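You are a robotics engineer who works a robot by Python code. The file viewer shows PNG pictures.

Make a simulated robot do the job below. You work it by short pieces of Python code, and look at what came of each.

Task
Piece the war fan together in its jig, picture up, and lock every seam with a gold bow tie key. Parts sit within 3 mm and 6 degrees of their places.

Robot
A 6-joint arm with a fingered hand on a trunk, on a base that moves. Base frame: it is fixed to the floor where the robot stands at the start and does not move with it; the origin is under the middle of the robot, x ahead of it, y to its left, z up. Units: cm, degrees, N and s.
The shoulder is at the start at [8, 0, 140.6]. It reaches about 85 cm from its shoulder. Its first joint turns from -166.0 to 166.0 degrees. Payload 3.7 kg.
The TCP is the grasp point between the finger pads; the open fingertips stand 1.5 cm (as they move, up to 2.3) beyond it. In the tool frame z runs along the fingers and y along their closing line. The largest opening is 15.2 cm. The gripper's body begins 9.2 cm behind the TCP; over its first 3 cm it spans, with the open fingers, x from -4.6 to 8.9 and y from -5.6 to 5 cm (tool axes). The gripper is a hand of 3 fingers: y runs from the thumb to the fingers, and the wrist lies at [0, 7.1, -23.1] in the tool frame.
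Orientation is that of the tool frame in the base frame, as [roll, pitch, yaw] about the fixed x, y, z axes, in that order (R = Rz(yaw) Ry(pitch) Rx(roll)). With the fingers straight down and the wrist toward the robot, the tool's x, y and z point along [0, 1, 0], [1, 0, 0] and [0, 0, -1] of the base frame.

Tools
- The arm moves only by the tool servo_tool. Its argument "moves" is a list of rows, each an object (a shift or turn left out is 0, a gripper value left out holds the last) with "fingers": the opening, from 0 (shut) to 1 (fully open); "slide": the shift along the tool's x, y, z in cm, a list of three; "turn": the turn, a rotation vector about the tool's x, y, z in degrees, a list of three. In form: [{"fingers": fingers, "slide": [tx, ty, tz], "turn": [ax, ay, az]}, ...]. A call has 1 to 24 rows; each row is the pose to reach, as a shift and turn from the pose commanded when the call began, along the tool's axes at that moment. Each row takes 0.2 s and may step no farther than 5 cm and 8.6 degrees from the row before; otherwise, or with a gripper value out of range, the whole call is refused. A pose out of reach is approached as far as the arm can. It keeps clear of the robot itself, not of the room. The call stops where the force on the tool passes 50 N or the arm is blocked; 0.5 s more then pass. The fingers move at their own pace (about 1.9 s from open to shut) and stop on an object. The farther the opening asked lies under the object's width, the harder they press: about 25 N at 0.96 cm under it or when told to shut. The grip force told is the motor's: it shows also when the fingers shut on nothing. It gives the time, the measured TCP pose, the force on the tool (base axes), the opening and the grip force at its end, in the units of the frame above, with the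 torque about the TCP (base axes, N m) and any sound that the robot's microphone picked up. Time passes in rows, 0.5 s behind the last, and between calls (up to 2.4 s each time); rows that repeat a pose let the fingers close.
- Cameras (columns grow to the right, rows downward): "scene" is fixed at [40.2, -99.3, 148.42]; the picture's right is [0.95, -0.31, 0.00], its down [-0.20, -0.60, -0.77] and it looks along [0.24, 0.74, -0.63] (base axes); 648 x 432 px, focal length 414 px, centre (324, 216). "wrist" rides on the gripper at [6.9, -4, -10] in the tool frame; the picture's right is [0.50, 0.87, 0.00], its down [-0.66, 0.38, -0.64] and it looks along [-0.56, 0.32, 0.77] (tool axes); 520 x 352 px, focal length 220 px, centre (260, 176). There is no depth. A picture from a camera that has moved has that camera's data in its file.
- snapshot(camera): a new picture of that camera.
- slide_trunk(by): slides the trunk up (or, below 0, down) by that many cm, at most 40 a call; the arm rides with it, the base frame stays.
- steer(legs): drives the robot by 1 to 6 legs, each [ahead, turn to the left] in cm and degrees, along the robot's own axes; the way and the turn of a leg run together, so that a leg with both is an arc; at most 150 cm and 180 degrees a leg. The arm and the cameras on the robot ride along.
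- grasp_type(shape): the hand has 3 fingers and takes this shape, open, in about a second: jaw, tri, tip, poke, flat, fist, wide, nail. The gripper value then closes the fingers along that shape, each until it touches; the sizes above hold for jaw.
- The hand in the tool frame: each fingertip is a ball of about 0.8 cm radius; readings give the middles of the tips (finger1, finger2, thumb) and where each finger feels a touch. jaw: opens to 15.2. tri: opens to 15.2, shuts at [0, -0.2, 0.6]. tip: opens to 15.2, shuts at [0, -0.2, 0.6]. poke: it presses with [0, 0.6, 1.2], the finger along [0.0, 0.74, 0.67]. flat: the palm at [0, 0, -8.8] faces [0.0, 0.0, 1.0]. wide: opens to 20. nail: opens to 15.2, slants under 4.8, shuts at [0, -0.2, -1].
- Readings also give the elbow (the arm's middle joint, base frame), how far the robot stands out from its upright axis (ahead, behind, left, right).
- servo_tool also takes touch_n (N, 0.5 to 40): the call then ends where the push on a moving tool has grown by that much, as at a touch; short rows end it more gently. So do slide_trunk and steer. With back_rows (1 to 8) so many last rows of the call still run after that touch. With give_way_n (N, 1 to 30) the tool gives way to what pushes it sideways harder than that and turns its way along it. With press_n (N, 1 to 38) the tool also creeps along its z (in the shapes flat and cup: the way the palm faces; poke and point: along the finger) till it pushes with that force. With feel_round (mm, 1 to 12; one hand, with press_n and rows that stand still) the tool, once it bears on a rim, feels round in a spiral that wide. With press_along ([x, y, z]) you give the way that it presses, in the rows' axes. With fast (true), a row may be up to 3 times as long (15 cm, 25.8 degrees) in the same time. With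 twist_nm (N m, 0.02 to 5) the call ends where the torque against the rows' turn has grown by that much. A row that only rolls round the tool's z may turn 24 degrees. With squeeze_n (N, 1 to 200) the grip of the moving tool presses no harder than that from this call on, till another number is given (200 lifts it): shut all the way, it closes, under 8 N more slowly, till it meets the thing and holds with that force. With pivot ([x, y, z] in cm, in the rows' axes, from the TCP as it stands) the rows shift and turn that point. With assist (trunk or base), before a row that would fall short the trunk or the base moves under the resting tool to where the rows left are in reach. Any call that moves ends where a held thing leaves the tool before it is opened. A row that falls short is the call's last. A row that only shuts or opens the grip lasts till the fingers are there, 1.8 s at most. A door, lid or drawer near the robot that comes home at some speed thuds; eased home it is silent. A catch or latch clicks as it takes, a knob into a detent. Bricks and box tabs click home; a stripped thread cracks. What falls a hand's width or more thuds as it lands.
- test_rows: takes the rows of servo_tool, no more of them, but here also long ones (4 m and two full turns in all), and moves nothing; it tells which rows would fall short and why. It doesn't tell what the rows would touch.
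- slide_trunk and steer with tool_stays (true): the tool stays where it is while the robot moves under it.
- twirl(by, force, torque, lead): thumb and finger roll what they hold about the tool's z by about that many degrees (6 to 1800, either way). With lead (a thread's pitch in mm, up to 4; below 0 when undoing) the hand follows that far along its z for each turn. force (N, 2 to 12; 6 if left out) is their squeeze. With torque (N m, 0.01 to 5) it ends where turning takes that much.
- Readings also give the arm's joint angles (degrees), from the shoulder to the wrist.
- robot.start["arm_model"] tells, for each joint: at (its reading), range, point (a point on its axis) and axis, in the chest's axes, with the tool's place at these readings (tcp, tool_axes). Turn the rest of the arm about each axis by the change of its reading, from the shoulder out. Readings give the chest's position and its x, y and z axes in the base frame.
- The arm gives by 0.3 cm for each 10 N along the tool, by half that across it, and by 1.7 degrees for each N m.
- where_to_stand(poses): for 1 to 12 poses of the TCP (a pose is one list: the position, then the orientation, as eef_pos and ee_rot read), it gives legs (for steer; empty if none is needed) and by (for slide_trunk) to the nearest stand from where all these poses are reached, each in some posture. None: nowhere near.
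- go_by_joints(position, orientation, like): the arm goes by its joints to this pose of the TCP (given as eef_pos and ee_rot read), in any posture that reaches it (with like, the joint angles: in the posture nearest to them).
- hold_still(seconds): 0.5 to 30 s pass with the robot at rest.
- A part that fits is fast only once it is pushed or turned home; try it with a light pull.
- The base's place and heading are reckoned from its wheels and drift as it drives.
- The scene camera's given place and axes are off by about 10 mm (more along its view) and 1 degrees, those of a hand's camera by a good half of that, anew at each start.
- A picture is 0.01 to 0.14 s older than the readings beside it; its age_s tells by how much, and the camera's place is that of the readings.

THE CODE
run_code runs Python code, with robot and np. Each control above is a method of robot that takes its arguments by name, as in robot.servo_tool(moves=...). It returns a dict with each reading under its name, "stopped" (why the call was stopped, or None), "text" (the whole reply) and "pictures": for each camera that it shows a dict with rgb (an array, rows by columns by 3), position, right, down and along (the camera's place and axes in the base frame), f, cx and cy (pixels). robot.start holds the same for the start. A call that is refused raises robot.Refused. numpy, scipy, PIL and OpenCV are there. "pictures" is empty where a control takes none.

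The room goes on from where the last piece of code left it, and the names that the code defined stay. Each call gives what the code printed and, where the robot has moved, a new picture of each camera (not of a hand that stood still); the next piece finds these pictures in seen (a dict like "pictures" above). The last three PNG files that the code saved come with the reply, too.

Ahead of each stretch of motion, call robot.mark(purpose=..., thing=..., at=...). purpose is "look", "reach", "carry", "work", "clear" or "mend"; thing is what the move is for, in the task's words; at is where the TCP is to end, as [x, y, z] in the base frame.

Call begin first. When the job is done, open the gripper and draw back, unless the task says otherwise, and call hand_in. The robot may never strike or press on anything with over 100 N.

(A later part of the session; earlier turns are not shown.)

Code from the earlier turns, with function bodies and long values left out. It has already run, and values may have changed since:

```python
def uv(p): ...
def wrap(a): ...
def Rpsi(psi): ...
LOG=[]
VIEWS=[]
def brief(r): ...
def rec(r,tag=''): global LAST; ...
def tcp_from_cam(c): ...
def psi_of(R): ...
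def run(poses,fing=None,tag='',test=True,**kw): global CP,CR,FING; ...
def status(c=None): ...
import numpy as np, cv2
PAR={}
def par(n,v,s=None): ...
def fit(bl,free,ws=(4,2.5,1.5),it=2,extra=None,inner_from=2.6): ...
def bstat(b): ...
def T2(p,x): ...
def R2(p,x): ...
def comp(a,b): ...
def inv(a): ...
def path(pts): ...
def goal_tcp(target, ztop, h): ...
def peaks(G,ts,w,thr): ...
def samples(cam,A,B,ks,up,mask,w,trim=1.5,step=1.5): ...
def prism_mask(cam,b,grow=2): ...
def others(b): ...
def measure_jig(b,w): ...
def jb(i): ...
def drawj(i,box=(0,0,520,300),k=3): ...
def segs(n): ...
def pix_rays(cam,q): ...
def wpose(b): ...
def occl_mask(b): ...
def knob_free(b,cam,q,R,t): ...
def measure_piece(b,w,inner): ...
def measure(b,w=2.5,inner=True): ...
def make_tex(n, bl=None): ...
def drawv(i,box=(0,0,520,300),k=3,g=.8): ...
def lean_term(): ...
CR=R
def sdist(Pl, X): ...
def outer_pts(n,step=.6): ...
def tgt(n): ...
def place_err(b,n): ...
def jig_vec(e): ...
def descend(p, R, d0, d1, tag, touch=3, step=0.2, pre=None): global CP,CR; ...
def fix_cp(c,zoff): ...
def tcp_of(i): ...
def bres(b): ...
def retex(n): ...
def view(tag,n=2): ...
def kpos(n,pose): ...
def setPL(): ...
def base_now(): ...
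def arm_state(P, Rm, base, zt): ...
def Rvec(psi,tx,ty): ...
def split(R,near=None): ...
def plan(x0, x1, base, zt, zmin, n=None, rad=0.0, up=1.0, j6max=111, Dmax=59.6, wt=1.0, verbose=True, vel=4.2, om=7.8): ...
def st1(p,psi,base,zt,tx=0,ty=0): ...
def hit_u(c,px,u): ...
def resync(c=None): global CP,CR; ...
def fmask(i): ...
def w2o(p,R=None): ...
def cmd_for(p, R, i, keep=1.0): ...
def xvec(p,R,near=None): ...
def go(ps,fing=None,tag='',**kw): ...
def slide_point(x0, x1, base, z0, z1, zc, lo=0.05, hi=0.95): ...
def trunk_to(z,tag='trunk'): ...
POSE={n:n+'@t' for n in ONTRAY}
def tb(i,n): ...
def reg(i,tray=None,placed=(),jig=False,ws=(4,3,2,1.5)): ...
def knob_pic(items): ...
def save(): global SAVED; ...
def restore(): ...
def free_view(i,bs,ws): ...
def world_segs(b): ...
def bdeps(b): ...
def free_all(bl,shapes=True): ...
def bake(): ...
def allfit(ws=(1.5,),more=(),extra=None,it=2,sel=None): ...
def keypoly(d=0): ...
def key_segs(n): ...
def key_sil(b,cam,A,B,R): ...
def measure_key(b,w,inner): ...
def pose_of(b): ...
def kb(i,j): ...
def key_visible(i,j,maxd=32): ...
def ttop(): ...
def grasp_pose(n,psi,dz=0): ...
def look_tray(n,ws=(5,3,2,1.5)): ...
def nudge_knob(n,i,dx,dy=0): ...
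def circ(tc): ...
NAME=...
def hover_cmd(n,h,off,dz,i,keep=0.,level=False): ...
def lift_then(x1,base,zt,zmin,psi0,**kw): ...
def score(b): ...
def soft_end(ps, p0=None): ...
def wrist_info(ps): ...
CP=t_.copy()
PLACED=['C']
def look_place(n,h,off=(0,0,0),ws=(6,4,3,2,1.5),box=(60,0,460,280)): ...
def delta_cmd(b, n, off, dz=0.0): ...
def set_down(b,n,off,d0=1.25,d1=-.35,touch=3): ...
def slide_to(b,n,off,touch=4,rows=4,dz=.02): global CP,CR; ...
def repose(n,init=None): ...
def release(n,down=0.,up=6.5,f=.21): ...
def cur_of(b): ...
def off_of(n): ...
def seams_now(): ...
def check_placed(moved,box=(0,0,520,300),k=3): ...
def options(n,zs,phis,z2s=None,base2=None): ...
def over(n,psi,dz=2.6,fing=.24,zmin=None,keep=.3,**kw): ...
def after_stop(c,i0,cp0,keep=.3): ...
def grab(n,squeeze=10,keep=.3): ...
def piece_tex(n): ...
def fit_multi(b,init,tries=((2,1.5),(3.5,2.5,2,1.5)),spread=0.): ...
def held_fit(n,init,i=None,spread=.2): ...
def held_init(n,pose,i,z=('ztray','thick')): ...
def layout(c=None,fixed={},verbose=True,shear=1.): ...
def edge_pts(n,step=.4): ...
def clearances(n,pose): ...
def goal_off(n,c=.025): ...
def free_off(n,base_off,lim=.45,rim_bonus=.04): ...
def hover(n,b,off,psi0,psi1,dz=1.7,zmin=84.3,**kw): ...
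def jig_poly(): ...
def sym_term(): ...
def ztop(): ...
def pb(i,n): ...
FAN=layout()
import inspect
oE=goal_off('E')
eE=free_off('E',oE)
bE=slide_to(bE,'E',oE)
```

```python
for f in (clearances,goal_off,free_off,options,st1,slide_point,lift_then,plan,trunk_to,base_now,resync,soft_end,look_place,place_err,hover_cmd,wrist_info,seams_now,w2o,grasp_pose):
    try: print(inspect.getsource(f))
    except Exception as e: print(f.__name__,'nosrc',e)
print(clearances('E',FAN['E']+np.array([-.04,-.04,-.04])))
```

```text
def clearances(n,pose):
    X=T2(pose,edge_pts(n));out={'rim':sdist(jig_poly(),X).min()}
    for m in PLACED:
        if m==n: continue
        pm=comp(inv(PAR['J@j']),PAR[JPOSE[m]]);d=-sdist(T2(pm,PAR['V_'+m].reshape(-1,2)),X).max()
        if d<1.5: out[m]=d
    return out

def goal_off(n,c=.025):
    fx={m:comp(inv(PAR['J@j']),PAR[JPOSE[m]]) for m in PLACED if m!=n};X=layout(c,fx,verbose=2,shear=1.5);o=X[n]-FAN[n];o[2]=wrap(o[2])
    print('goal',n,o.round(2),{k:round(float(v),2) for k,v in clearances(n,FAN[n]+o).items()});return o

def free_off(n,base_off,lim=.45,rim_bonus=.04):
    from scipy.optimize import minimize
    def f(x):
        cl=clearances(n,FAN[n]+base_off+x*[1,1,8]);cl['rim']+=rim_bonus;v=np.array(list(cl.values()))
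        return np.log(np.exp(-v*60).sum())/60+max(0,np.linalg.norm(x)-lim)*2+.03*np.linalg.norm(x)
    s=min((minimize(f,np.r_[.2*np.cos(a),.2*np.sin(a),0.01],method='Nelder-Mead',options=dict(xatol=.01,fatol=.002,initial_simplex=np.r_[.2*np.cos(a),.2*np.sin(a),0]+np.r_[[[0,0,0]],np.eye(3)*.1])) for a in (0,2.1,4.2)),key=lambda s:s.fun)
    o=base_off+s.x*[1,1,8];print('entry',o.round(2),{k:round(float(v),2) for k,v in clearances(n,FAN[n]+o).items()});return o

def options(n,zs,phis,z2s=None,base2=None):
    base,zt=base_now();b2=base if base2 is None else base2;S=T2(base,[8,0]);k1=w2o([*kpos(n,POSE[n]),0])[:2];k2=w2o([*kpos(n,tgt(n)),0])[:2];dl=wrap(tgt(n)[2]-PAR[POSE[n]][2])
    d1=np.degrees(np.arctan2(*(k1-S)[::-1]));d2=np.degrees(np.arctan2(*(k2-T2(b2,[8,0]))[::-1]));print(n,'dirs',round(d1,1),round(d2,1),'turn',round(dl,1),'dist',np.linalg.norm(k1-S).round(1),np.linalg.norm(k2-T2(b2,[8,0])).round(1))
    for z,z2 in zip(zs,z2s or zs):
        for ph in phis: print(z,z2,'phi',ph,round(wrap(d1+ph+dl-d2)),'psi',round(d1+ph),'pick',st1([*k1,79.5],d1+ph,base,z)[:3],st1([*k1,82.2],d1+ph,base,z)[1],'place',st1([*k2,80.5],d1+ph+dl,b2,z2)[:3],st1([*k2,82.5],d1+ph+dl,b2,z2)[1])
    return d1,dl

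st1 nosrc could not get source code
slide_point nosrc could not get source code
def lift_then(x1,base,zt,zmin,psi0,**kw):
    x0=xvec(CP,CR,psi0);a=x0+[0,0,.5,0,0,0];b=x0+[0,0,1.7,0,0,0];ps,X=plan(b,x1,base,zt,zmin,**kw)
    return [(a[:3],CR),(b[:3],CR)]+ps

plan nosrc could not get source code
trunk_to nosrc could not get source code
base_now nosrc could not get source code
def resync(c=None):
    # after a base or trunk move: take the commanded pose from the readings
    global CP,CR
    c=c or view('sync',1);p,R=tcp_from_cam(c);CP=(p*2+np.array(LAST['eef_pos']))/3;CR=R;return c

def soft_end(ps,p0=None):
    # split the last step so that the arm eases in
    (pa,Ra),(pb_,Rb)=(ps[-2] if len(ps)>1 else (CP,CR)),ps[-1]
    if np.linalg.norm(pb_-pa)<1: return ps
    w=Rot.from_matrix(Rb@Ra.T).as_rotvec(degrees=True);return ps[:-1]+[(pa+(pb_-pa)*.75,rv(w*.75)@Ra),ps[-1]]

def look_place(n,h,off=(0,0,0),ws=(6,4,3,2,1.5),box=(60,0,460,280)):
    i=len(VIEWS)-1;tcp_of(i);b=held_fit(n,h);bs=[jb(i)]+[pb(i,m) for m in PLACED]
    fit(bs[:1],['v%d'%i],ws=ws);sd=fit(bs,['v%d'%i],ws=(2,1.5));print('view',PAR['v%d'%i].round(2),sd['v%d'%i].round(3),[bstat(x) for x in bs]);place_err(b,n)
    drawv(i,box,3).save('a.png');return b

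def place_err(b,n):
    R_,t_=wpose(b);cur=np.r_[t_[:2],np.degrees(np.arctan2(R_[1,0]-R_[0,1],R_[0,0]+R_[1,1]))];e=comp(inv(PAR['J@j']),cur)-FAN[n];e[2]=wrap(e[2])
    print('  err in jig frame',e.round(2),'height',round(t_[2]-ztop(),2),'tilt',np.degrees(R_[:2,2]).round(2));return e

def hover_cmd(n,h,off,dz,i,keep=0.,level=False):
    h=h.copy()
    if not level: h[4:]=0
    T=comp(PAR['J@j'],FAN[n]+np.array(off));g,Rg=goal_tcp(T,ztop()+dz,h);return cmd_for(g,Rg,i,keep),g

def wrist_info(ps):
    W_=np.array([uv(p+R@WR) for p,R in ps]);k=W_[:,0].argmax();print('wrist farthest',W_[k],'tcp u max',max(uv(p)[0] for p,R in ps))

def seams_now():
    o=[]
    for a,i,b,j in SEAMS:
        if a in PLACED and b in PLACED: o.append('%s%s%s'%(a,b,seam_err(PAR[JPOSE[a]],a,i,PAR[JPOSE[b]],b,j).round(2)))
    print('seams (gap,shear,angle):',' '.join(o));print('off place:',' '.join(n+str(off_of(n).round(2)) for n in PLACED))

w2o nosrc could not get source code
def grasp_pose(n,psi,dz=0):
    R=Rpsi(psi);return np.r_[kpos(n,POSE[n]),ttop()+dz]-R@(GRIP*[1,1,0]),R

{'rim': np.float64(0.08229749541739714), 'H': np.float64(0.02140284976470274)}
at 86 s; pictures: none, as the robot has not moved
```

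```python
def release2(n,dxy=(0,0),down=0.,up=6.5,f=.21):
    p0=CP+[dxy[0],dxy[1],-down];robot.mark(purpose='clear',thing=NAME.get(n,n),at=list(p0+[0,0,up]))
    ps=[(p0,CR)]*2+[(p0+[0,0,z],CR) for z in (0.02,.06,.25,1.6,(1.6+up)/2+.5,up)]
    return run(ps,fing=[None,None]+[f,f,f,f,.24,.24],tag='clear'+n)
p,R=delta_cmd(bE,'E',[-.02,.04,-.04]);p0,_=delta_cmd(bE,'E',[-.04,-.04,-.04]);d=(p-p0)[:2];print(d)
r=release2('E',d,down=.07);c=view('clearE');status(c)
repose('E',cur_of(bE));PLACED.append('E');check_placed('E')
```

```text
[0.04822063 0.06689372]
t 88.6 pos [90.61, 17.41, 87.19] rot [-180.0, 0.0, -51.0] F [0.3, 0.1, -0.3] T [-0.04, -0.01, -0.01] w 3.46 gf 0.1 stop None
  tips [[2.35, 1.25, -1.03], [-2.36, 1.38, -0.97], [-0.04, -2.61, -1.04]] q [-66.3, 49.4, 0.0, 63.0, 10.8, -73.8, 164.4] chest [29.65, -2.3, 122.89]
  view 36 camTCP [90.42 17.44 87.16] [ 1.7996e+02  2.0000e-02 -5.1010e+01] cmd [90.76 17.58 86.94] [ 1.7999e+02  2.0000e-02 -5.0770e+01]
view [ 0.11  0.02  0.01  0.01 -0.02  0.01] ['36/J:n200,0.18', '36/C:n169,0.11', '36/H:n195,0.57', '36/E:n294,0.17'] [array([0.01, 0.01, 0.08])]
seams (gap,shear,angle): HC[ 0.06 -0.08  0.01] HE[0.11 0.04 0.24]
off place: C[-0.04 -0.05 -0.15] H[-0.03  0.    0.  ] E[0.02 0.02 0.09]
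at 89 s; pictures: scene, wrist, a.png
```

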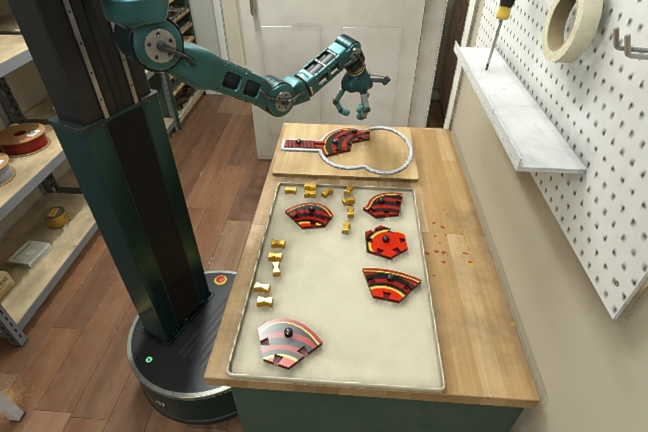

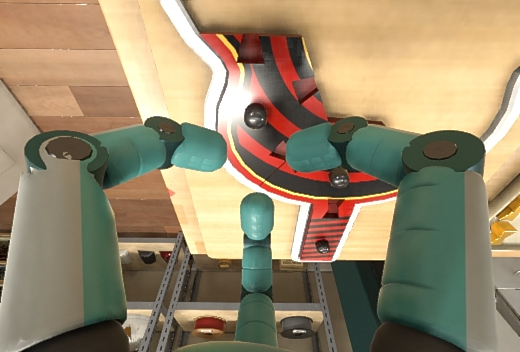

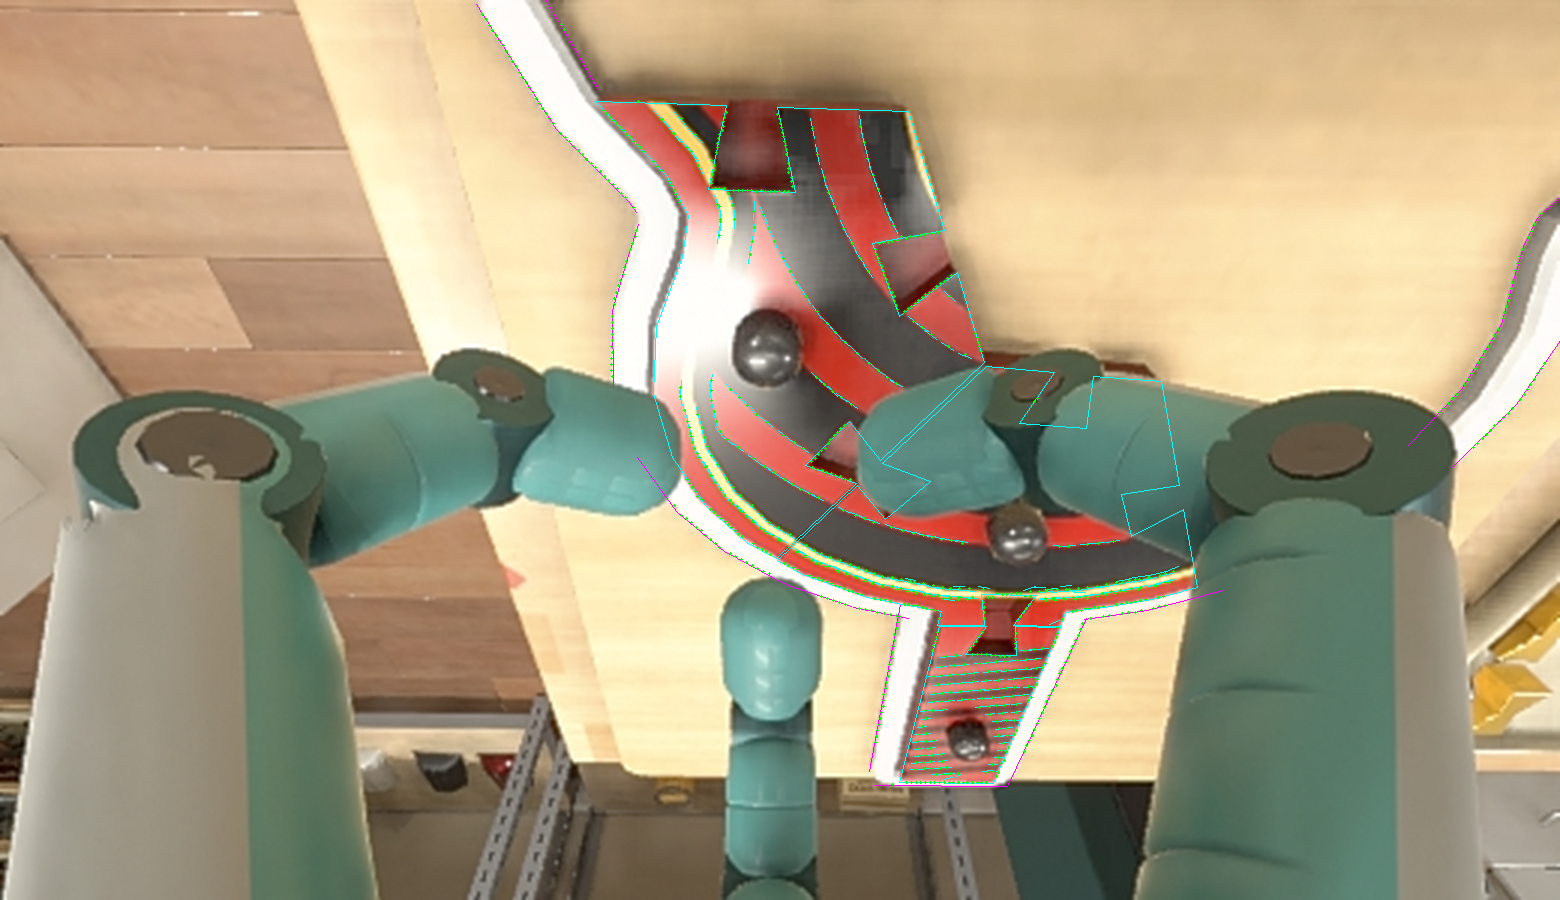

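```python
save()
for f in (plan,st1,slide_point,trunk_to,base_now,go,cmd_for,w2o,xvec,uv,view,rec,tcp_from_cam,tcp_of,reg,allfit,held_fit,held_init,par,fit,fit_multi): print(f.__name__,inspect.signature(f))
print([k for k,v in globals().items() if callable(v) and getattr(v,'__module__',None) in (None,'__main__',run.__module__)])
base,zt=base_now();print(base,zt,PAR['base1'])
def stand(u,v,hd):
    p=R2(-22.5)@np.array([u,v]);return np.r_[p,hd-22.5]
print(uv(np.r_[stand(28.3,20,0)[:2],0]),stand(28.3,20,0))
d1,dl=options('G',[123,130],[100,115,130],[108,108],stand(28.3,20,-5))
```

```text
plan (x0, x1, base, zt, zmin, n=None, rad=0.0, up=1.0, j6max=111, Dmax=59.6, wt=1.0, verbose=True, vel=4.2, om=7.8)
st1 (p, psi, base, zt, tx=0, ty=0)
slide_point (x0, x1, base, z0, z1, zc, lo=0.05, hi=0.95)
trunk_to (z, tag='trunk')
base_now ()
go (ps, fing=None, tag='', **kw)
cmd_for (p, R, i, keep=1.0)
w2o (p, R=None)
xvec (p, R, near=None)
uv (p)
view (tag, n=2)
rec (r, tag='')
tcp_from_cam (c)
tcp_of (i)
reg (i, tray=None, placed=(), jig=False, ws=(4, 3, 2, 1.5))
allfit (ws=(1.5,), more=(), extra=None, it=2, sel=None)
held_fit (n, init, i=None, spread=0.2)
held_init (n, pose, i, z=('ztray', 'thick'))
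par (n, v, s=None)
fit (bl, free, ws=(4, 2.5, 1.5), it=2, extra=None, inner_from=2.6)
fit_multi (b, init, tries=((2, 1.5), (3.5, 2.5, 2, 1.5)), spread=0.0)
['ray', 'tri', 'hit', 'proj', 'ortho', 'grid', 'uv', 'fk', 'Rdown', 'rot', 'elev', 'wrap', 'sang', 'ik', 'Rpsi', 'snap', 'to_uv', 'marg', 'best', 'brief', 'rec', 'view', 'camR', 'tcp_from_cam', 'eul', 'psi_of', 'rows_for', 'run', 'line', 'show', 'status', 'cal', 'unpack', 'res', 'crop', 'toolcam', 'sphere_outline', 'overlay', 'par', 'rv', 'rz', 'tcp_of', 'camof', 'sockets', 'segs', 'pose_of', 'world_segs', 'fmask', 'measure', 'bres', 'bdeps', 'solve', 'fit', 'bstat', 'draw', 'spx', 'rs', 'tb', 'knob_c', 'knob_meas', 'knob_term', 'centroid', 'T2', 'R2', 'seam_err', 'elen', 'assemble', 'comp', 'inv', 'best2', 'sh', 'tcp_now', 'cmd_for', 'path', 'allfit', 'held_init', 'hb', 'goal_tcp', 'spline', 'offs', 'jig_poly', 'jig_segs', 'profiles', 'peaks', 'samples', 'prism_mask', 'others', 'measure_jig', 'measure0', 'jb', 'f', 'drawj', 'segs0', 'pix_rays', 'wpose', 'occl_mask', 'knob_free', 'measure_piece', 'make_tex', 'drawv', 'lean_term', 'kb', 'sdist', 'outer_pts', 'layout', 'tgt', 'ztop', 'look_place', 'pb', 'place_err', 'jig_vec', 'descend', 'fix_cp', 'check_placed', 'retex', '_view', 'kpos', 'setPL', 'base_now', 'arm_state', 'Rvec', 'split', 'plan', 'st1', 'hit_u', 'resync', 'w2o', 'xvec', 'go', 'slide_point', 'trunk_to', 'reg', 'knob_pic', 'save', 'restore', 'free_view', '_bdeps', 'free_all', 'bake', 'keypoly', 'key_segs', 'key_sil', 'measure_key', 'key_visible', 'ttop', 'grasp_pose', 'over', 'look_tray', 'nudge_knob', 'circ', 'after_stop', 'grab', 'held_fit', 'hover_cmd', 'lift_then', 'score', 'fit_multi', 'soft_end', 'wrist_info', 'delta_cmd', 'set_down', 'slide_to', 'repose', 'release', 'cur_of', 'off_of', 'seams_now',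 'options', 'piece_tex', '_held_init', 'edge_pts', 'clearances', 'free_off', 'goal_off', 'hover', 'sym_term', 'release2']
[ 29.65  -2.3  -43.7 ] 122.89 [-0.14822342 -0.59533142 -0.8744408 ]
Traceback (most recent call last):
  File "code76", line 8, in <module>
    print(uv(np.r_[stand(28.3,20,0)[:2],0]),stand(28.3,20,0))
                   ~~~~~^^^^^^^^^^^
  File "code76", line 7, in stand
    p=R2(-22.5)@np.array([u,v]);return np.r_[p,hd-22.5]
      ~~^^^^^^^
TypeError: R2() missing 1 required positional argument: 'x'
at 89 s; pictures: none, as the robot has not moved
```

```python
def stand(u,v,hd):
    p=R2(-22.5,np.array([u,v]));return np.r_[p,hd-22.5]
print(uv(np.r_[stand(28.3,20,0)[:2],0]),stand(28.3,20,0), uv(np.r_[base[:2],0]))
for st in ((28.3,20,-5),(28.3,24,0),(28.3,9.3,-21.2)):
    print(st);d1,dl=options('G',[123,130],[100,115,130],[108,108],stand(*st))
```

```text
Traceback (most recent call last):
  File "code77", line 4, in <module>
    print(uv(np.r_[stand(28.3,20,0)[:2],0]),stand(28.3,20,0), uv(np.r_[base[:2],0]))
                   ~~~~~^^^^^^^^^^^
  File "code77", line 3, in stand
    p=R2(-22.5,np.array([u,v]));return np.r_[p,hd-22.5]
  File "code18", line 10, in R2
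    def R2(p,x): return T2(np.array([0,0,p[2]]),x)
                                         ~^^^
TypeError: 'float' object is not subscriptable
at 89 s; pictures: none, as the robot has not moved
```

```python
def stand(u,v,hd):
    p=T2(np.array([0,0,-22.5]),np.array([u,v],float));return np.r_[p,hd-22.5]
print(uv(np.r_[stand(28.3,20,0)[:2],0]),stand(28.3,20,0), uv(np.r_[base[:2],0]))
for st in ((28.3,20,-5),(28.3,24,0),(28.3,9.3,-21.2)):
    print(st);d1,dl=options('G',[123,130],[100,115,130],[108,108],stand(*st))
```

```text
[28.3 20.   0. ] [ 33.79945942   7.64764951 -22.5       ] [28.3  9.2  0. ]
(28.3, 20, -5)
G dirs -71.4 9.7 turn -20.0 dist 47.1 61.1
123 108 phi 100 -1 psi 29 pick [ 53.  115.8 -88.7] 119.4 place [ 54.3  83.6 178.9] 86.0
123 108 phi 115 14 psi 44 pick [ 54.5 122.5 -74.8] 126.2 place [  54.5   84.2 -166.9] 86.6
123 108 phi 130 29 psi 59 pick [ 55.8 128.2 -59.7] 132.4 place [  55.2   86.1 -152.6] 88.4
130 108 phi 100 -1 psi 29 pick [ 56.1 104.9 -78.6] 109.4 place [ 54.3  83.6 178.9] 86.0
130 108 phi 115 14 psi 44 pick [ 57.5 110.5 -64.5] 115.6 place [  54.5   84.2 -166.9] 86.6
130 108 phi 130 29 psi 59 pick [ 58.8 114.4 -49.6] 120.4 place [  55.2   86.1 -152.6] 88.4
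(28.3, 24, 0)
G dirs -71.4 5.8 turn -20.0 dist 47.1 58.8
123 108 phi 100 3 psi 29 pick [ 53.  115.8 -88.7] 119.4 place [  51.9   88.9 -177.6] 91.4
123 108 phi 115 18 psi 44 pick [ 54.5 122.5 -74.8] 126.2 place [  52.3   89.9 -164.3] 92.3
123 108 phi 130 33 psi 59 pick [ 55.8 128.2 -59.7] 132.4 place [  53.1   92.1 -151. ] 94.4
130 108 phi 100 3 psi 29 pick [ 56.1 104.9 -78.6] 109.4 place [  51.9   88.9 -177.6] 91.4
130 108 phi 115 18 psi 44 pick [ 57.5 110.5 -64.5] 115.6 place [  52.3   89.9 -164.3] 92.3
130 108 phi 130 33 psi 59 pick [ 58.8 114.4 -49.6] 120.4 place [  53.1   92.1 -151. ] 94.4
(28.3, 9.3, -21.2)
G dirs -71.4 18.5 turn -20.0 dist 47.1 69.3
123 108 phi 100 -10 psi 29 pick [ 53.  115.8 -88.7] 119.4 place [ 62.5  56.  166.6] 57.8
123 108 phi 115 5 psi 44 pick [ 54.5 122.5 -74.8] 126.2 place [  62.4   55.4 -173.2] 57.2
123 108 phi 130 20 psi 59 pick [ 55.8 128.2 -59.7] 132.4 place [  62.8   58.5 -153.8] 60.2
130 108 phi 100 -10 psi 29 pick [ 56.1 104.9 -78.6] 109.4 place [ 62.5  56.  166.6] 57.8
130 108 phi 115 5 psi 44 pick [ 57.5 110.5 -64.5] 115.6 place [  62.4   55.4 -173.2] 57.2
130 108 phi 130 20 psi 59 pick [ 58.8 114.4 -49.6] 120.4 place [  62.8   58.5 -153.8] 60.2
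at 89 s; pictures: none, as the robot has not moved
```

```python
def feas(p,psi,b,zs=np.arange(100,152,1.),j6=113,Dm=59.7,dzs=(0,2.7)):
    ok=[]
    for z in zs:
        s=[st1([p[0],p[1],p[2]+dz],psi,b,z) for dz in dzs]
        if all(x[0]<=Dm and abs(x[1])<=j6 and abs(x[2])<=170 for x in s): ok.append(z)
    return (ok[0],ok[-1]) if ok else None
def table(n,b,step=10):
    S=T2(b,[8,0]);k1=w2o([*kpos(n,POSE[n]),0])[:2];k2=w2o([*kpos(n,tgt(n)),0])[:2];dl=wrap(tgt(n)[2]-PAR[POSE[n]][2])
    d1=np.degrees(np.arctan2(*(k1-S)[::-1]));d2=np.degrees(np.arctan2(*(k2-S)[::-1]));o=[]
    for ph in range(-180,180,step):
        a=feas([*k1,79.4],d1+ph,b);c=feas([*k2,80.5],d1+ph+dl,b)
        if a and c: o.append((ph,round(wrap(d1+ph+dl-d2)),a,c))
    print(n,'dist',np.linalg.norm(k1-S).round(1),np.linalg.norm(k2-S).round(1),'turn',round(dl));print('\n'.join('   %s'%str(tuple(float(v) if np.isscalar(v) else tuple(map(int,v)) for v in x)) for x in o))
print(uv(w2o([*kpos('F',POSE['F']),0])),uv(np.r_[kpos('F',POSE['F']),0]))
for st in ((27.8,16,21),(27.8,18,18),(27.8,20,10)):
    print(st);table('F',stand(*st),5)
```

```text
[ 86.7 -13.5   0. ] [ 86.4 -14.3   0. ]
(27.8, 16, 21)
F dist 60.7 61.1 turn -81
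   (65.0, -70.0, (100, 116), (100, 112))
   (70.0, -65.0, (100, 113), (100, 115))
   (75.0, -60.0, (100, 109), (100, 118))
(27.8, 18, 18)
F dist 61.5 60.4 turn -81
   (55.0, -80.0, (100, 117), (103, 107))
   (60.0, -75.0, (100, 115), (100, 112))
   (65.0, -70.0, (100, 112), (100, 116))
   (70.0, -65.0, (100, 108), (100, 118))
(27.8, 20, 10)
F dist 61.8 59.8 turn -81
   (50.0, -86.0, (100, 118), (104, 105))
   (55.0, -81.0, (100, 116), (100, 112))
   (60.0, -76.0, (100, 114), (100, 115))
   (65.0, -71.0, (100, 110), (100, 118))
at 89 s; pictures: none, as the robot has not moved
```

```python
B2=stand(27.8,17,20)
for n in 'ABD': table(n,B2,10)
k2=w2o([*kpos('G',tgt('G')),0])[:2]
for z in (105,108,112,118,122): print(z,st1([*k2,80.5],26,B2,z),st1([*k2,80.5],26+0,B2,z)[3])
k1=w2o([*kpos('G',POSE['G']),0])[:2]
for z in (130,131,132,133): print(z,[ (psi,st1([*k1,79.4],psi,base,z)[:3],st1([*k1,82.1],psi,base,z)[1]) for psi in (44,48)])
print(LAST['elbow'] if 'elbow' in LAST else LAST.keys())
```

```text
A dist 33.6 53.0 turn -162
   (-150.0, 15.0, (146, 146), (106, 141))
   (-140.0, 25.0, (145, 147), (101, 140))
   (-130.0, 35.0, (144, 148), (102, 139))
   (-120.0, 45.0, (142, 148), (103, 138))
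   (-110.0, 55.0, (140, 149), (106, 137))
   (-100.0, 65.0, (137, 150), (109, 135))
   (-90.0, 75.0, (133, 151), (113, 133))
   (-80.0, 85.0, (129, 151), (117, 131))
   (-70.0, 95.0, (126, 151), (120, 128))
   (-60.0, 105.0, (123, 151), (123, 126))
   (90.0, -105.0, (133, 151), (123, 126))
   (100.0, -95.0, (137, 150), (121, 128))
   (110.0, -85.0, (140, 149), (117, 131))
   (120.0, -75.0, (142, 148), (113, 133))
   (130.0, -65.0, (144, 148), (109, 135))
   (140.0, -55.0, (145, 147), (106, 137))
   (150.0, -45.0, (146, 146), (103, 138))
   (160.0, -35.0, (146, 146), (102, 139))
B dist 50.3 43.1 turn 130
   (-110.0, -5.0, (127, 129), (148, 151))
   (-100.0, 5.0, (125, 131), (150, 151))
   (-90.0, 15.0, (121, 133), (115, 150))
   (-80.0, 25.0, (117, 135), (113, 150))
   (-70.0, 35.0, (114, 137), (114, 150))
   (-60.0, 45.0, (110, 139), (115, 149))
   (-50.0, 55.0, (108, 140), (117, 148))
   (-40.0, 65.0, (106, 141), (120, 147))
   (-30.0, 75.0, (105, 142), (123, 146))
   (-20.0, 85.0, (104, 143), (127, 144))
   (-10.0, 95.0, (123, 143), (131, 143))
   (10.0, 115.0, (123, 143), (136, 141))
   (20.0, 125.0, (104, 143), (138, 139))
D dist 54.9 51.5 turn 50
   (-100.0, -98.0, (118, 121), (124, 131))
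   (-90.0, -88.0, (115, 125), (120, 133))
   (-80.0, -78.0, (111, 127), (116, 135))
   (-70.0, -68.0, (107, 130), (112, 137))
   (-60.0, -58.0, (103, 132), (109, 139))
   (-50.0, -48.0, (100, 134), (107, 140))
   (-40.0, -38.0, (100, 135), (105, 141))
   (-30.0, -28.0, (100, 136), (104, 142))
   (-20.0, -18.0, (100, 137), (103, 143))
   (-10.0, -8.0, (120, 138), (135, 143))
   (10.0, 12.0, (120, 138), (115, 143))
   (20.0, 22.0, (100, 137), (103, 142))
   (30.0, 32.0, (100, 136), (104, 142))
   (40.0, 42.0, (100, 135), (106, 141))
   (50.0, 52.0, (100, 134), (108, 139))
   (60.0, 62.0, (103, 132), (111, 138))
   (70.0, 72.0, (107, 130), (114, 136))
   (80.0, 82.0, (111, 127), (118, 134))
   (90.0, 92.0, (115, 125), (122, 132))
   (100.0, 102.0, (118, 121), (125, 130))
105 [  55.    86.5 -164.2   91.5] 91.5
108 [  55.2   83.1 -163.5   92.9] 92.9
112 [  55.7   77.8 -162.3   95.3] 95.3
118 [  56.9   68.5 -160.1   99.5] 99.5
122 [  58.    61.  -158.1  103.1] 103.1
130 [(44, array([ 57.6, 110.4, -63.9]), np.float64(115.6)), (48, array([ 58. , 111.6, -60. ]), np.float64(117.0))]
131 [(44, array([ 58.1, 108.3, -62.3]), np.float64(113.8)), (48, array([ 58.4, 109.4, -58.4]), np.float64(115.1))]
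132 [(44, array([ 58.6, 106. , -60.7]), np.float64(111.8)), (48, array([ 58.9, 106.9, -56.7]), np.float64(113.1))]
133 [(44, array([ 59.1, 103.4, -58.9]), np.float64(109.8)), (48, array([ 59.4, 104.1, -54.9]), np.float64(111.0))]
[61.41, 2.79, 103.45]
at 89 s; pictures: none, as the robot has not moved
```

```python
g,_=grasp_pose('G',45);robot.mark(purpose='reach',thing=NAME['G'],at=list(w2o(g)))
def ride(by,tag='trunk'):
    global CP
    z0=base_now()[1];r=rec(robot.slide_trunk(by=float(by)),tag);CP=CP+[0,0,base_now()[1]-z0];LOG[-1][1]['cmd']=(CP.copy(),CR.copy());brief(r);return r
ride(132-base_now()[1])
print(CP)
c=over('G',45,psi0=39,up=.3)
look_tray('G')
```

```text
t 90.2 pos [90.48, 17.4, 96.25] rot [179.9, 0.0, -51.0] F [-0.4, 0.7, -0.6] T [-0.02, 0.0, 0.02] w 3.62 gf 0.2 stop None
  tips [[2.35, 1.25, -1.03], [-2.36, 1.38, -0.97], [-0.04, -2.61, -1.04]] q [-66.3, 49.4, 0.0, 62.9, 10.8, -73.8, 164.3] chest [29.63, -2.31, 132.17]
[90.76240498 17.58038297 96.21926553]
plan n22 step4.4/0.7 Dmax56.3 j6max117 j7 -164..-68 elbow100 tilt0 z84.5-96.2
wrist farthest [ 73.6  42.7 118.9] tcp u max 76.9
TEST: would fall short: row 16, 17, 18, 19, 20, 21, 22, 23 (row 16: joint 5 at its end (1 is at the shoulder); short by 1.1 cm and 0.0 degrees; the last pose is in reach with the trunk moved by 5.0 cm; with assist the robot looks for a place from which the rows are in reach)
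fingertips at the last pose, as now bent (base frame): [[51.0, -55.3, 86.0], [47.8, -52.0, 86.0], [52.2, -50.9, 86.0]]
Traceback (most recent call last):
  File "code81", line 8, in <module>
    c=over('G',45,psi0=39,up=.3)
  File "code65", line 5, in over
    r=go(ps,fing,tag='over'+n);c=view('over'+n);status(c);return c
  File "code10", line 29, in run
    if OKTXT not in t: print('TEST:',t);raise RuntimeError('rows fall short')
                                        ^^^^^^^^^^^^^^^^^^^^^^^^^^^^^^^^^^^^^
RuntimeError: rows fall short
at 90 s; pictures: scene, wrist
```

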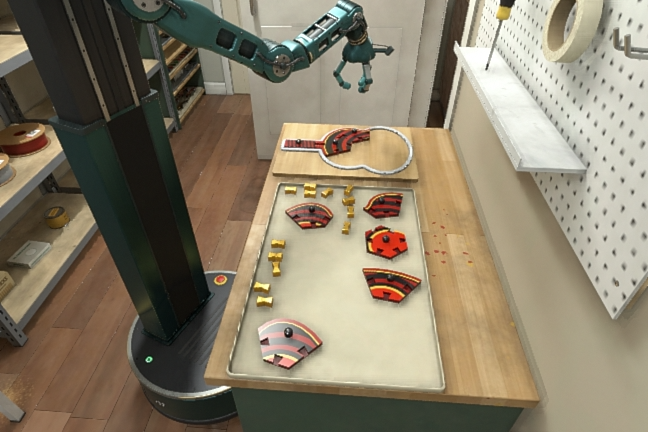

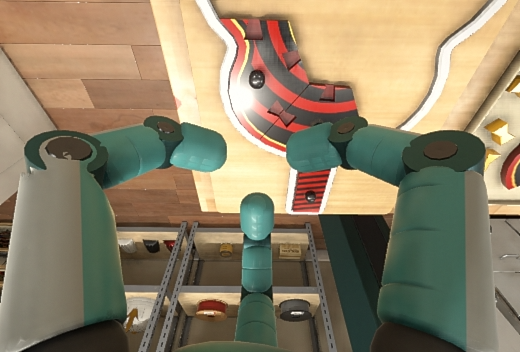

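```python
c=view('high');status(c);i=c['i'];tcp_of(i);bs=reg(i,[],PLACED,True);print(PAR['v%d'%i].round(2),[bstat(b) for b in bs])
c=over('G',45,psi0=39,up=.3)
look_tray('G')
```

```text
t 90.2 pos [90.48, 17.4, 96.25] rot [179.9, 0.0, -51.0] F [-0.4, 0.7, -0.6] T [-0.02, 0.0, 0.02] w 3.62 gf 0.2 stop None
  tips [[2.35, 1.25, -1.03], [-2.36, 1.38, -0.97], [-0.04, -2.61, -1.04]] q [-66.3, 49.4, 0.0, 62.9, 10.8, -73.8, 164.3] chest [29.63, -2.31, 132.17]
  view 37 camTCP [90.39 17.42 96.2 ] [ 1.7994e+02  1.4000e-01 -5.1030e+01] cmd [90.76 17.58 96.22] [ 1.7999e+02  2.0000e-02 -5.0770e+01]
view 37 [ 0.15  0.01  0.03 -0.08 -0.07  0.02] 37/C:n149,0.10 37/H:n136,0.31 37/E:n246,0.17 37/J:n262,0.14
[ 0.15  0.01  0.03 -0.08 -0.07  0.02] ['37/C:n149,0.10', '37/H:n136,0.31', '37/E:n246,0.17', '37/J:n262,0.14']
plan n22 step4.4/1.4 Dmax57.5 j6max112 j7 -164..-64 elbow101 tilt0 z82.1-96.2
wrist farthest [ 73.7  42.6 119. ] tcp u max 77.1
t 95.3 pos [50.55, -52.7, 82.33] rot [-179.9, 0.1, -44.9] F [-0.3, 0.3, 1.1] T [-0.04, -0.02, 0.0] w 3.61 gf 0.0 stop None
  tips [[2.35, 1.25, -1.03], [-2.36, 1.38, -0.97], [-0.04, -2.61, -1.04]] q [35.1, 40.5, 0.0, 50.5, 35.2, -111.7, 63.5] chest [29.62, -2.2, 132.12]
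  view 38 camTCP [ 50.62 -52.78  82.42] [-1.7972e+02 -5.0000e-02 -4.4920e+01] cmd [ 50.63 -52.54  82.13] [-1.7999e+02 -1.0000e-02 -4.4930e+01]
view 38 [0. 0. 0. 0. 0. 0.] 
G moved by [ 0.15  0.09 -0.27] 38/G:n269,0.45
[-0.18 -0.09 -0.09 -0.01  0.02  0.07] 38/G:n268,0.22
at 95 s; pictures: scene, wrist, a.png
```

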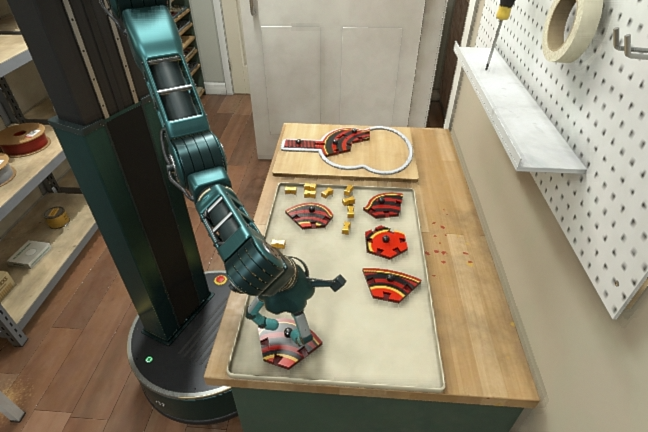

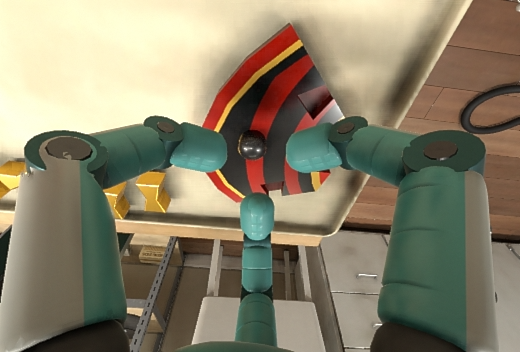

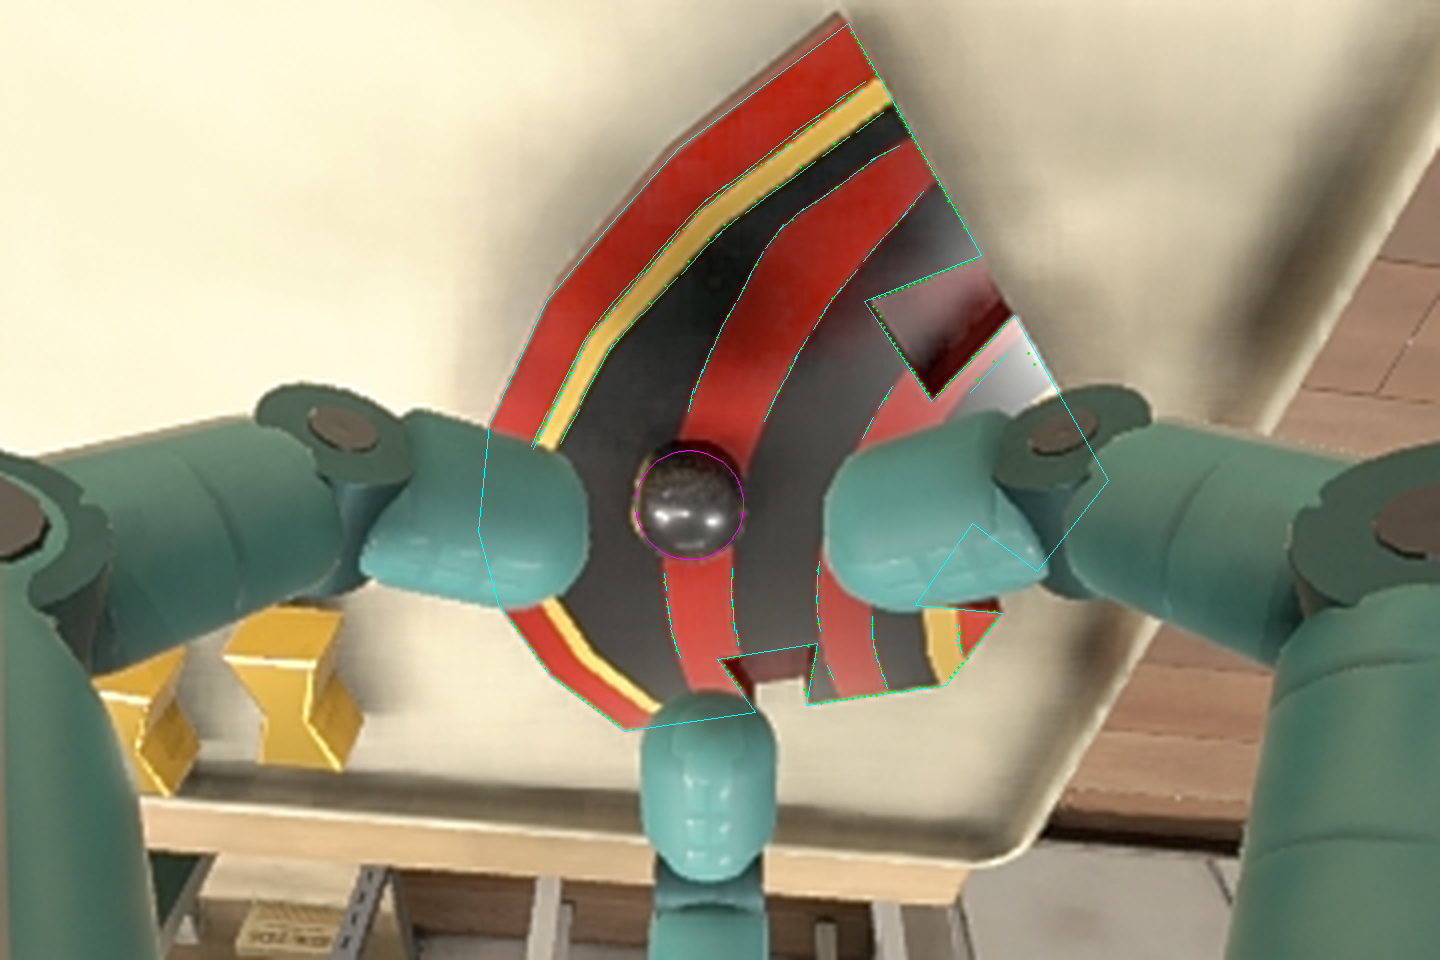

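```python
bG=grab('G')
if bG is not None: drawv(len(VIEWS)-1,(60,0,460,280),3).save('a.png')
```

```text
STOPPED stopped in row 8: the force on the tool changed by as much as was asked; the commanded pose now lies on the row's line, as far along as the tool got
touch z over top -0.25 [None, None, [-0.03, -2.6, -0.18]] [-0.1, -0.3, 0.1]
t 99.1 pos [50.4, -52.55, 79.39] rot [180.0, 0.1, -44.9] F [-0.9, -0.8, 1.9] T [0.02, 0.0, 0.02] w 1.51 gf 7.3 stop None
  tips [[1.21, 0.73, -0.81], [-1.39, 0.81, -0.94], [0.07, -1.8, -1.0]] q [35.2, 41.4, 0.0, 42.3, 33.8, -105.8, 59.1] chest [29.62, -2.18, 132.12]
  view 40 camTCP [ 50.45 -52.54  79.47] [-1.7995e+02 -1.0000e-02 -4.4980e+01] cmd [ 50.62 -52.48  79.2 ] [ 1.7993e+02  1.0000e-02 -4.4880e+01]
[[0.87, 0.4, -0.62], [-0.87, 0.46, -0.83], [0.04, -1.06, -0.96]] [-0.02 -0.06  1.  ]
held [ 4.0000e-02 -1.7000e-01  1.3668e+02 -1.0000e-01  5.0000e-02 -3.0000e-02] 40/G:n322,0.18 score 193 knob [ 0.01 -0.19 -0.1 ]
view 40 [0. 0. 0. 0. 0. 0.]
at 99 s; pictures: scene, wrist, a.png
```

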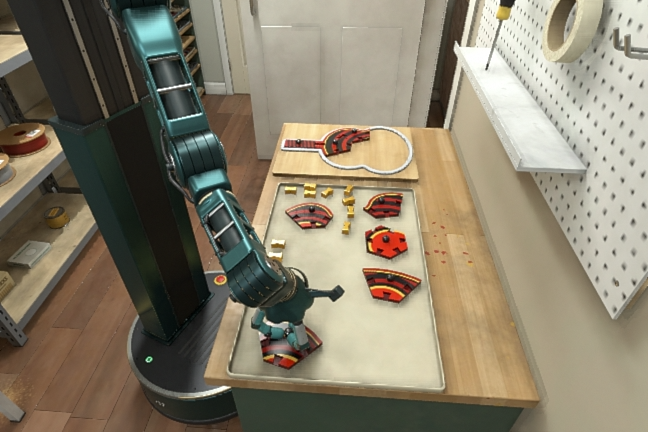

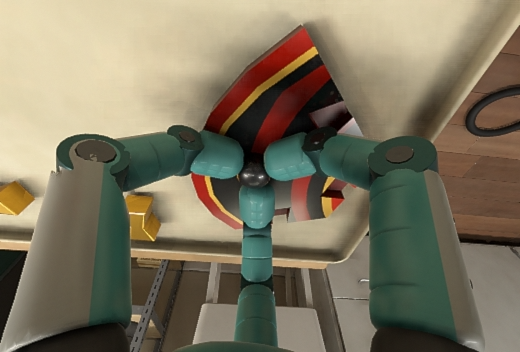

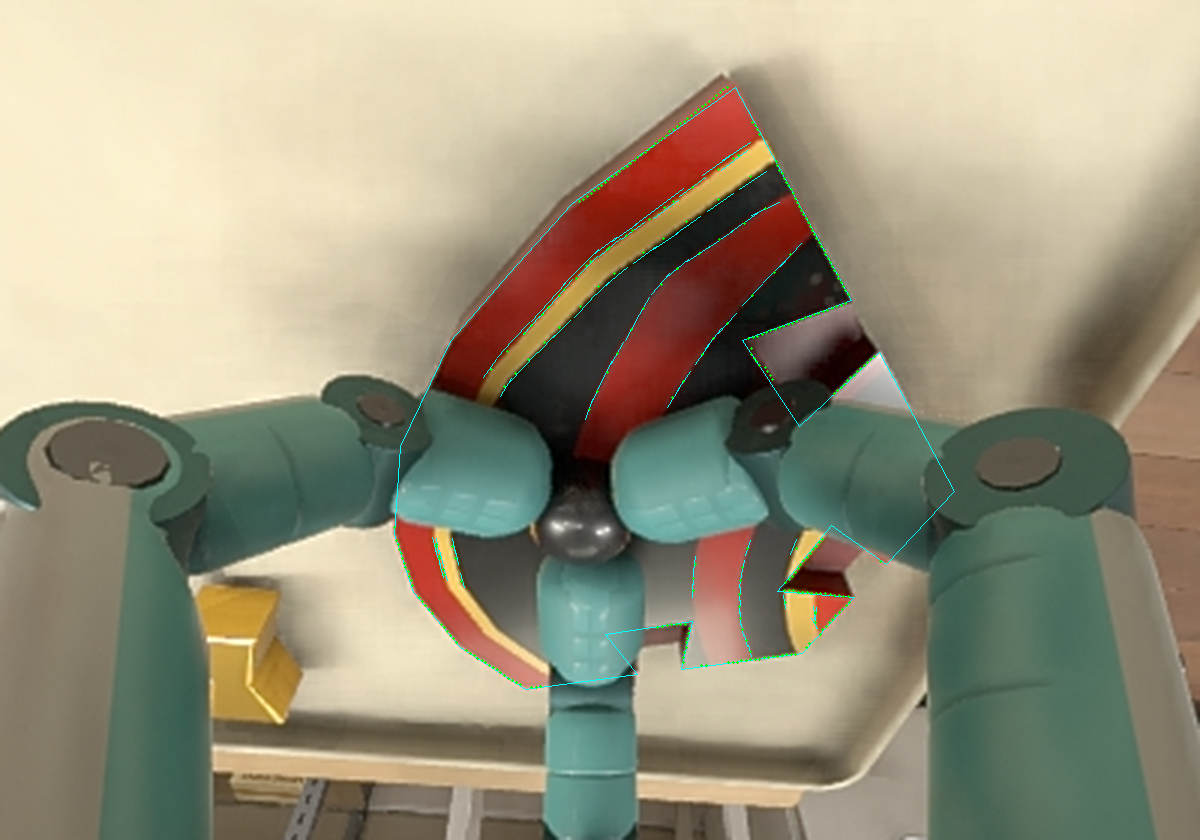

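```python
r=robot.snapshot(camera='wrist');print({k:v for k,v in r.items() if k not in('pictures','text')})
print(np.abs(r['pictures']['wrist']['rgb'].astype(float)-VIEWS[40]['rgb']).mean() if 'rgb' in VIEWS[40] else VIEWS[40].keys())
save();allfit();
piece_tex('G');allfit();FAN=layout()
drawv(40,(60,0,460,280),3).save('a.png')
```

```text
{'stopped': None, 'taken': ''}
2.3019176136363635
tex 214
gap,clear [0.058 0.092]
at 99 s; pictures: a.png
```

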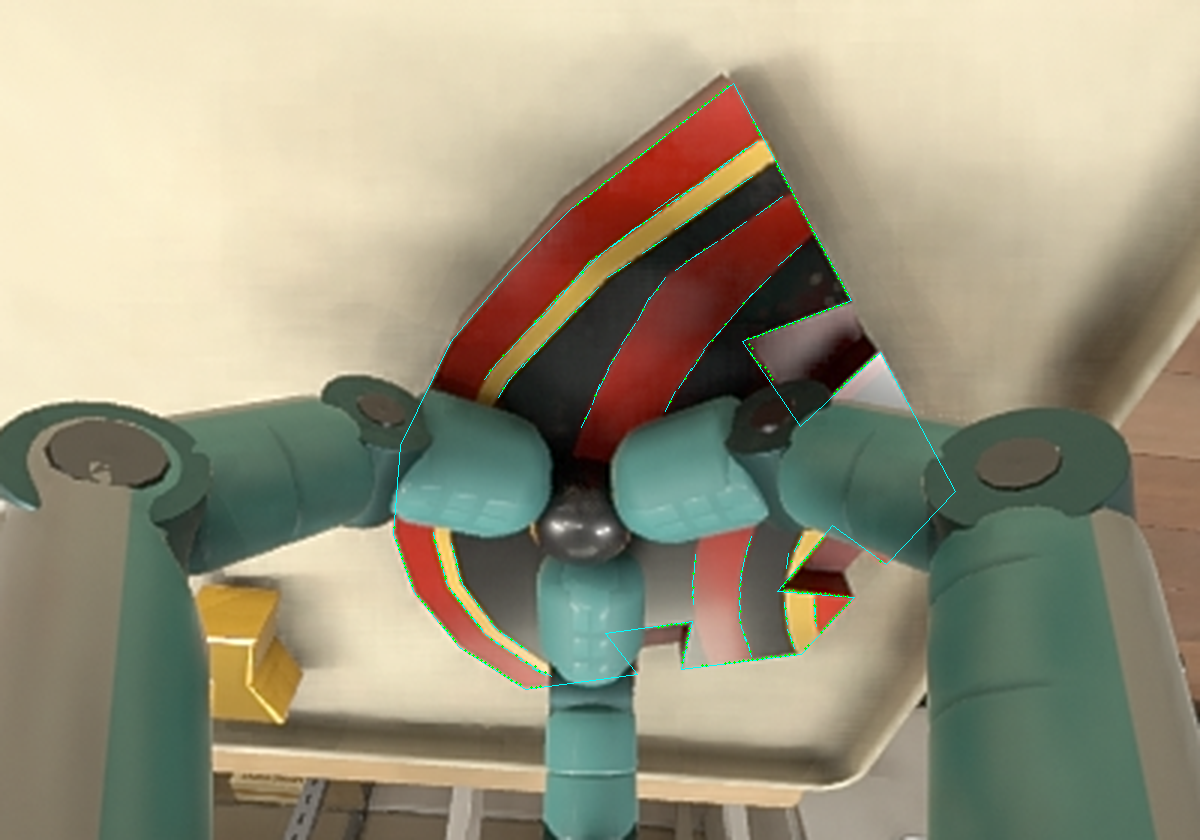

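```python
save()
base,zt=base_now();real=comp(PAR['base1'],base);print('real',uv(np.r_[real[:2],0]),real[2]+22.5)
from scipy.optimize import least_squares
def drive(b,legs):
    b=np.array(b,float)
    for s,t in legs:
        ch=s*np.sinc(t/360);a=np.radians(b[2]+t/2);b=b+[ch*np.cos(a),ch*np.sin(a),t]
    return b
Tst=stand(27.8,16.6,20)
s=least_squares(lambda x:drive(real,[(x[0],0),(x[1],x[2])])-Tst,[-20,19,41]);LEGS=[(s.x[0],0),(s.x[1],s.x[2])];print(LEGS)
# final hover in the world, seen from the new stand
hG=PAR[bG['pose']].copy();hG[4:]=0
g,Rg=goal_tcp(comp(PAR['J@j'],FAN['G']),ztop()+1.7,hG);print(g,uv(g),psi_of(Rg))
loc=T2(inv(Tst),g[:2]);print('rel',loc,psi_of(Rg)-Tst[2])
S=np.array([8,0.]);locc=S+(loc-S)*54/np.linalg.norm(loc-S);pc=np.r_[T2(base,locc),86.5];psic=psi_of(Rg)-Tst[2]+base[2];print(pc,uv(pc),psic)
for z in (132,120,111): print(st1(pc,psic,base,z))
ps=lift_then(xvec(pc,Rpsi(psic),psic),base,zt,84.3,45,rad=7);wrist_info(ps);print(len(ps))
print(np.array([np.r_[uv(p),psi_of(R)] for p,R in ps]).round(1))
```

```text
real [28.4  8.3  0. ] -22.07354699967957
[(np.float64(-23.111406080355838), 0), (np.float64(21.267475443976796), np.float64(42.07354699967957))]
[101.26730579  13.12639075  82.39426304] [88.5 50.9 82.4] 24.228650288206296
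rel [68.7973674  11.44037766] 26.728650288206296
[ 80.66979076 -37.15165798  86.5       ] [88.7 -3.5 86.5] -16.971349711793707
[  52.3   69.4 -161.2  105. ]
[  48.4   89.9 -165.6   96. ]
[  47.3  102.4 -168.3   91.3]
plan n10 step4.3/7.5 Dmax58.1 j6max111 j7 -62..-161 elbow104 tilt0 z80.9-86.5
wrist farthest [ 81.7  -4.1 109.6] tcp u max 88.7
12
[[ 66.8 -29.1  79.7  45.1]
 [ 66.8 -29.1  80.9  45.1]
 [ 67.9 -28.1  82.8  40.8]
 [ 69.8 -26.   84.3  34.9]
 [ 72.3 -23.4  85.2  28. ]
 [ 75.  -20.4  85.8  20.6]
 [ 77.8 -17.1  86.1  13. ]
 [ 80.6 -13.8  86.3   5.6]
 [ 83.2 -10.7  86.4  -1.4]
 [ 85.5  -7.8  86.5  -7.7]
 [ 87.4  -5.3  86.5 -13. ]
 [ 88.7  -3.5  86.5 -17. ]]
at 99 s; pictures: none, as the robot has not moved
```

```python
robot.mark(purpose='carry',thing=NAME['G'],at=list(w2o(g)))
ps=[(CP+[0,0,.2],CR),(CP+[0,0,.3],CR)]+ps
r=go(ps,tag='liftG');c=view('liftG');status(c);print(r.get('touch'))
i=c['i'];tcp_of(i);bG=held_fit('G',PAR[bG['pose']]);reg(i);drawv(i,(0,0,520,300),3).save('a.png')
```

```text
t 102.5 pos [80.32, -37.38, 86.76] rot [-179.9, 0.2, -106.7] F [-0.4, 0.7, -0.8] T [-0.02, 0.02, 0.01] w 1.44 gf 9.6 stop None
  tips [[1.1, 0.68, -1.1], [-1.19, 0.72, -1.01], [0.04, -1.64, -0.97]] q [-7.7, 31.9, 0.0, 76.1, 13.1, -70.1, 160.7] chest [29.62, -2.24, 132.12]
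  view 41 camTCP [ 80.3  -37.28  86.65] [-179.87    0.27 -106.81] cmd [ 80.67 -37.15  86.5 ] [-180.      0.   -106.97]
[[0.66, 0.44, -1.05], [-0.64, 0.39, -0.88], [0.07, -0.99, -1.06]]
held [ 9.0000e-02 -1.6000e-01  1.3715e+02 -2.2000e-01  2.8000e-01  2.0000e-02] 41/G:n304,0.17 score 199 knob [ 0.07 -0.18 -0.22]
view 41 [ 0.08 -0.01  0.08  0.02  0.06  0.06] 41/F:n191,0.16 41/A:n327,0.19 41/B:n228,0.19 41/D:0
at 103 s; pictures: scene, wrist, a.png
```

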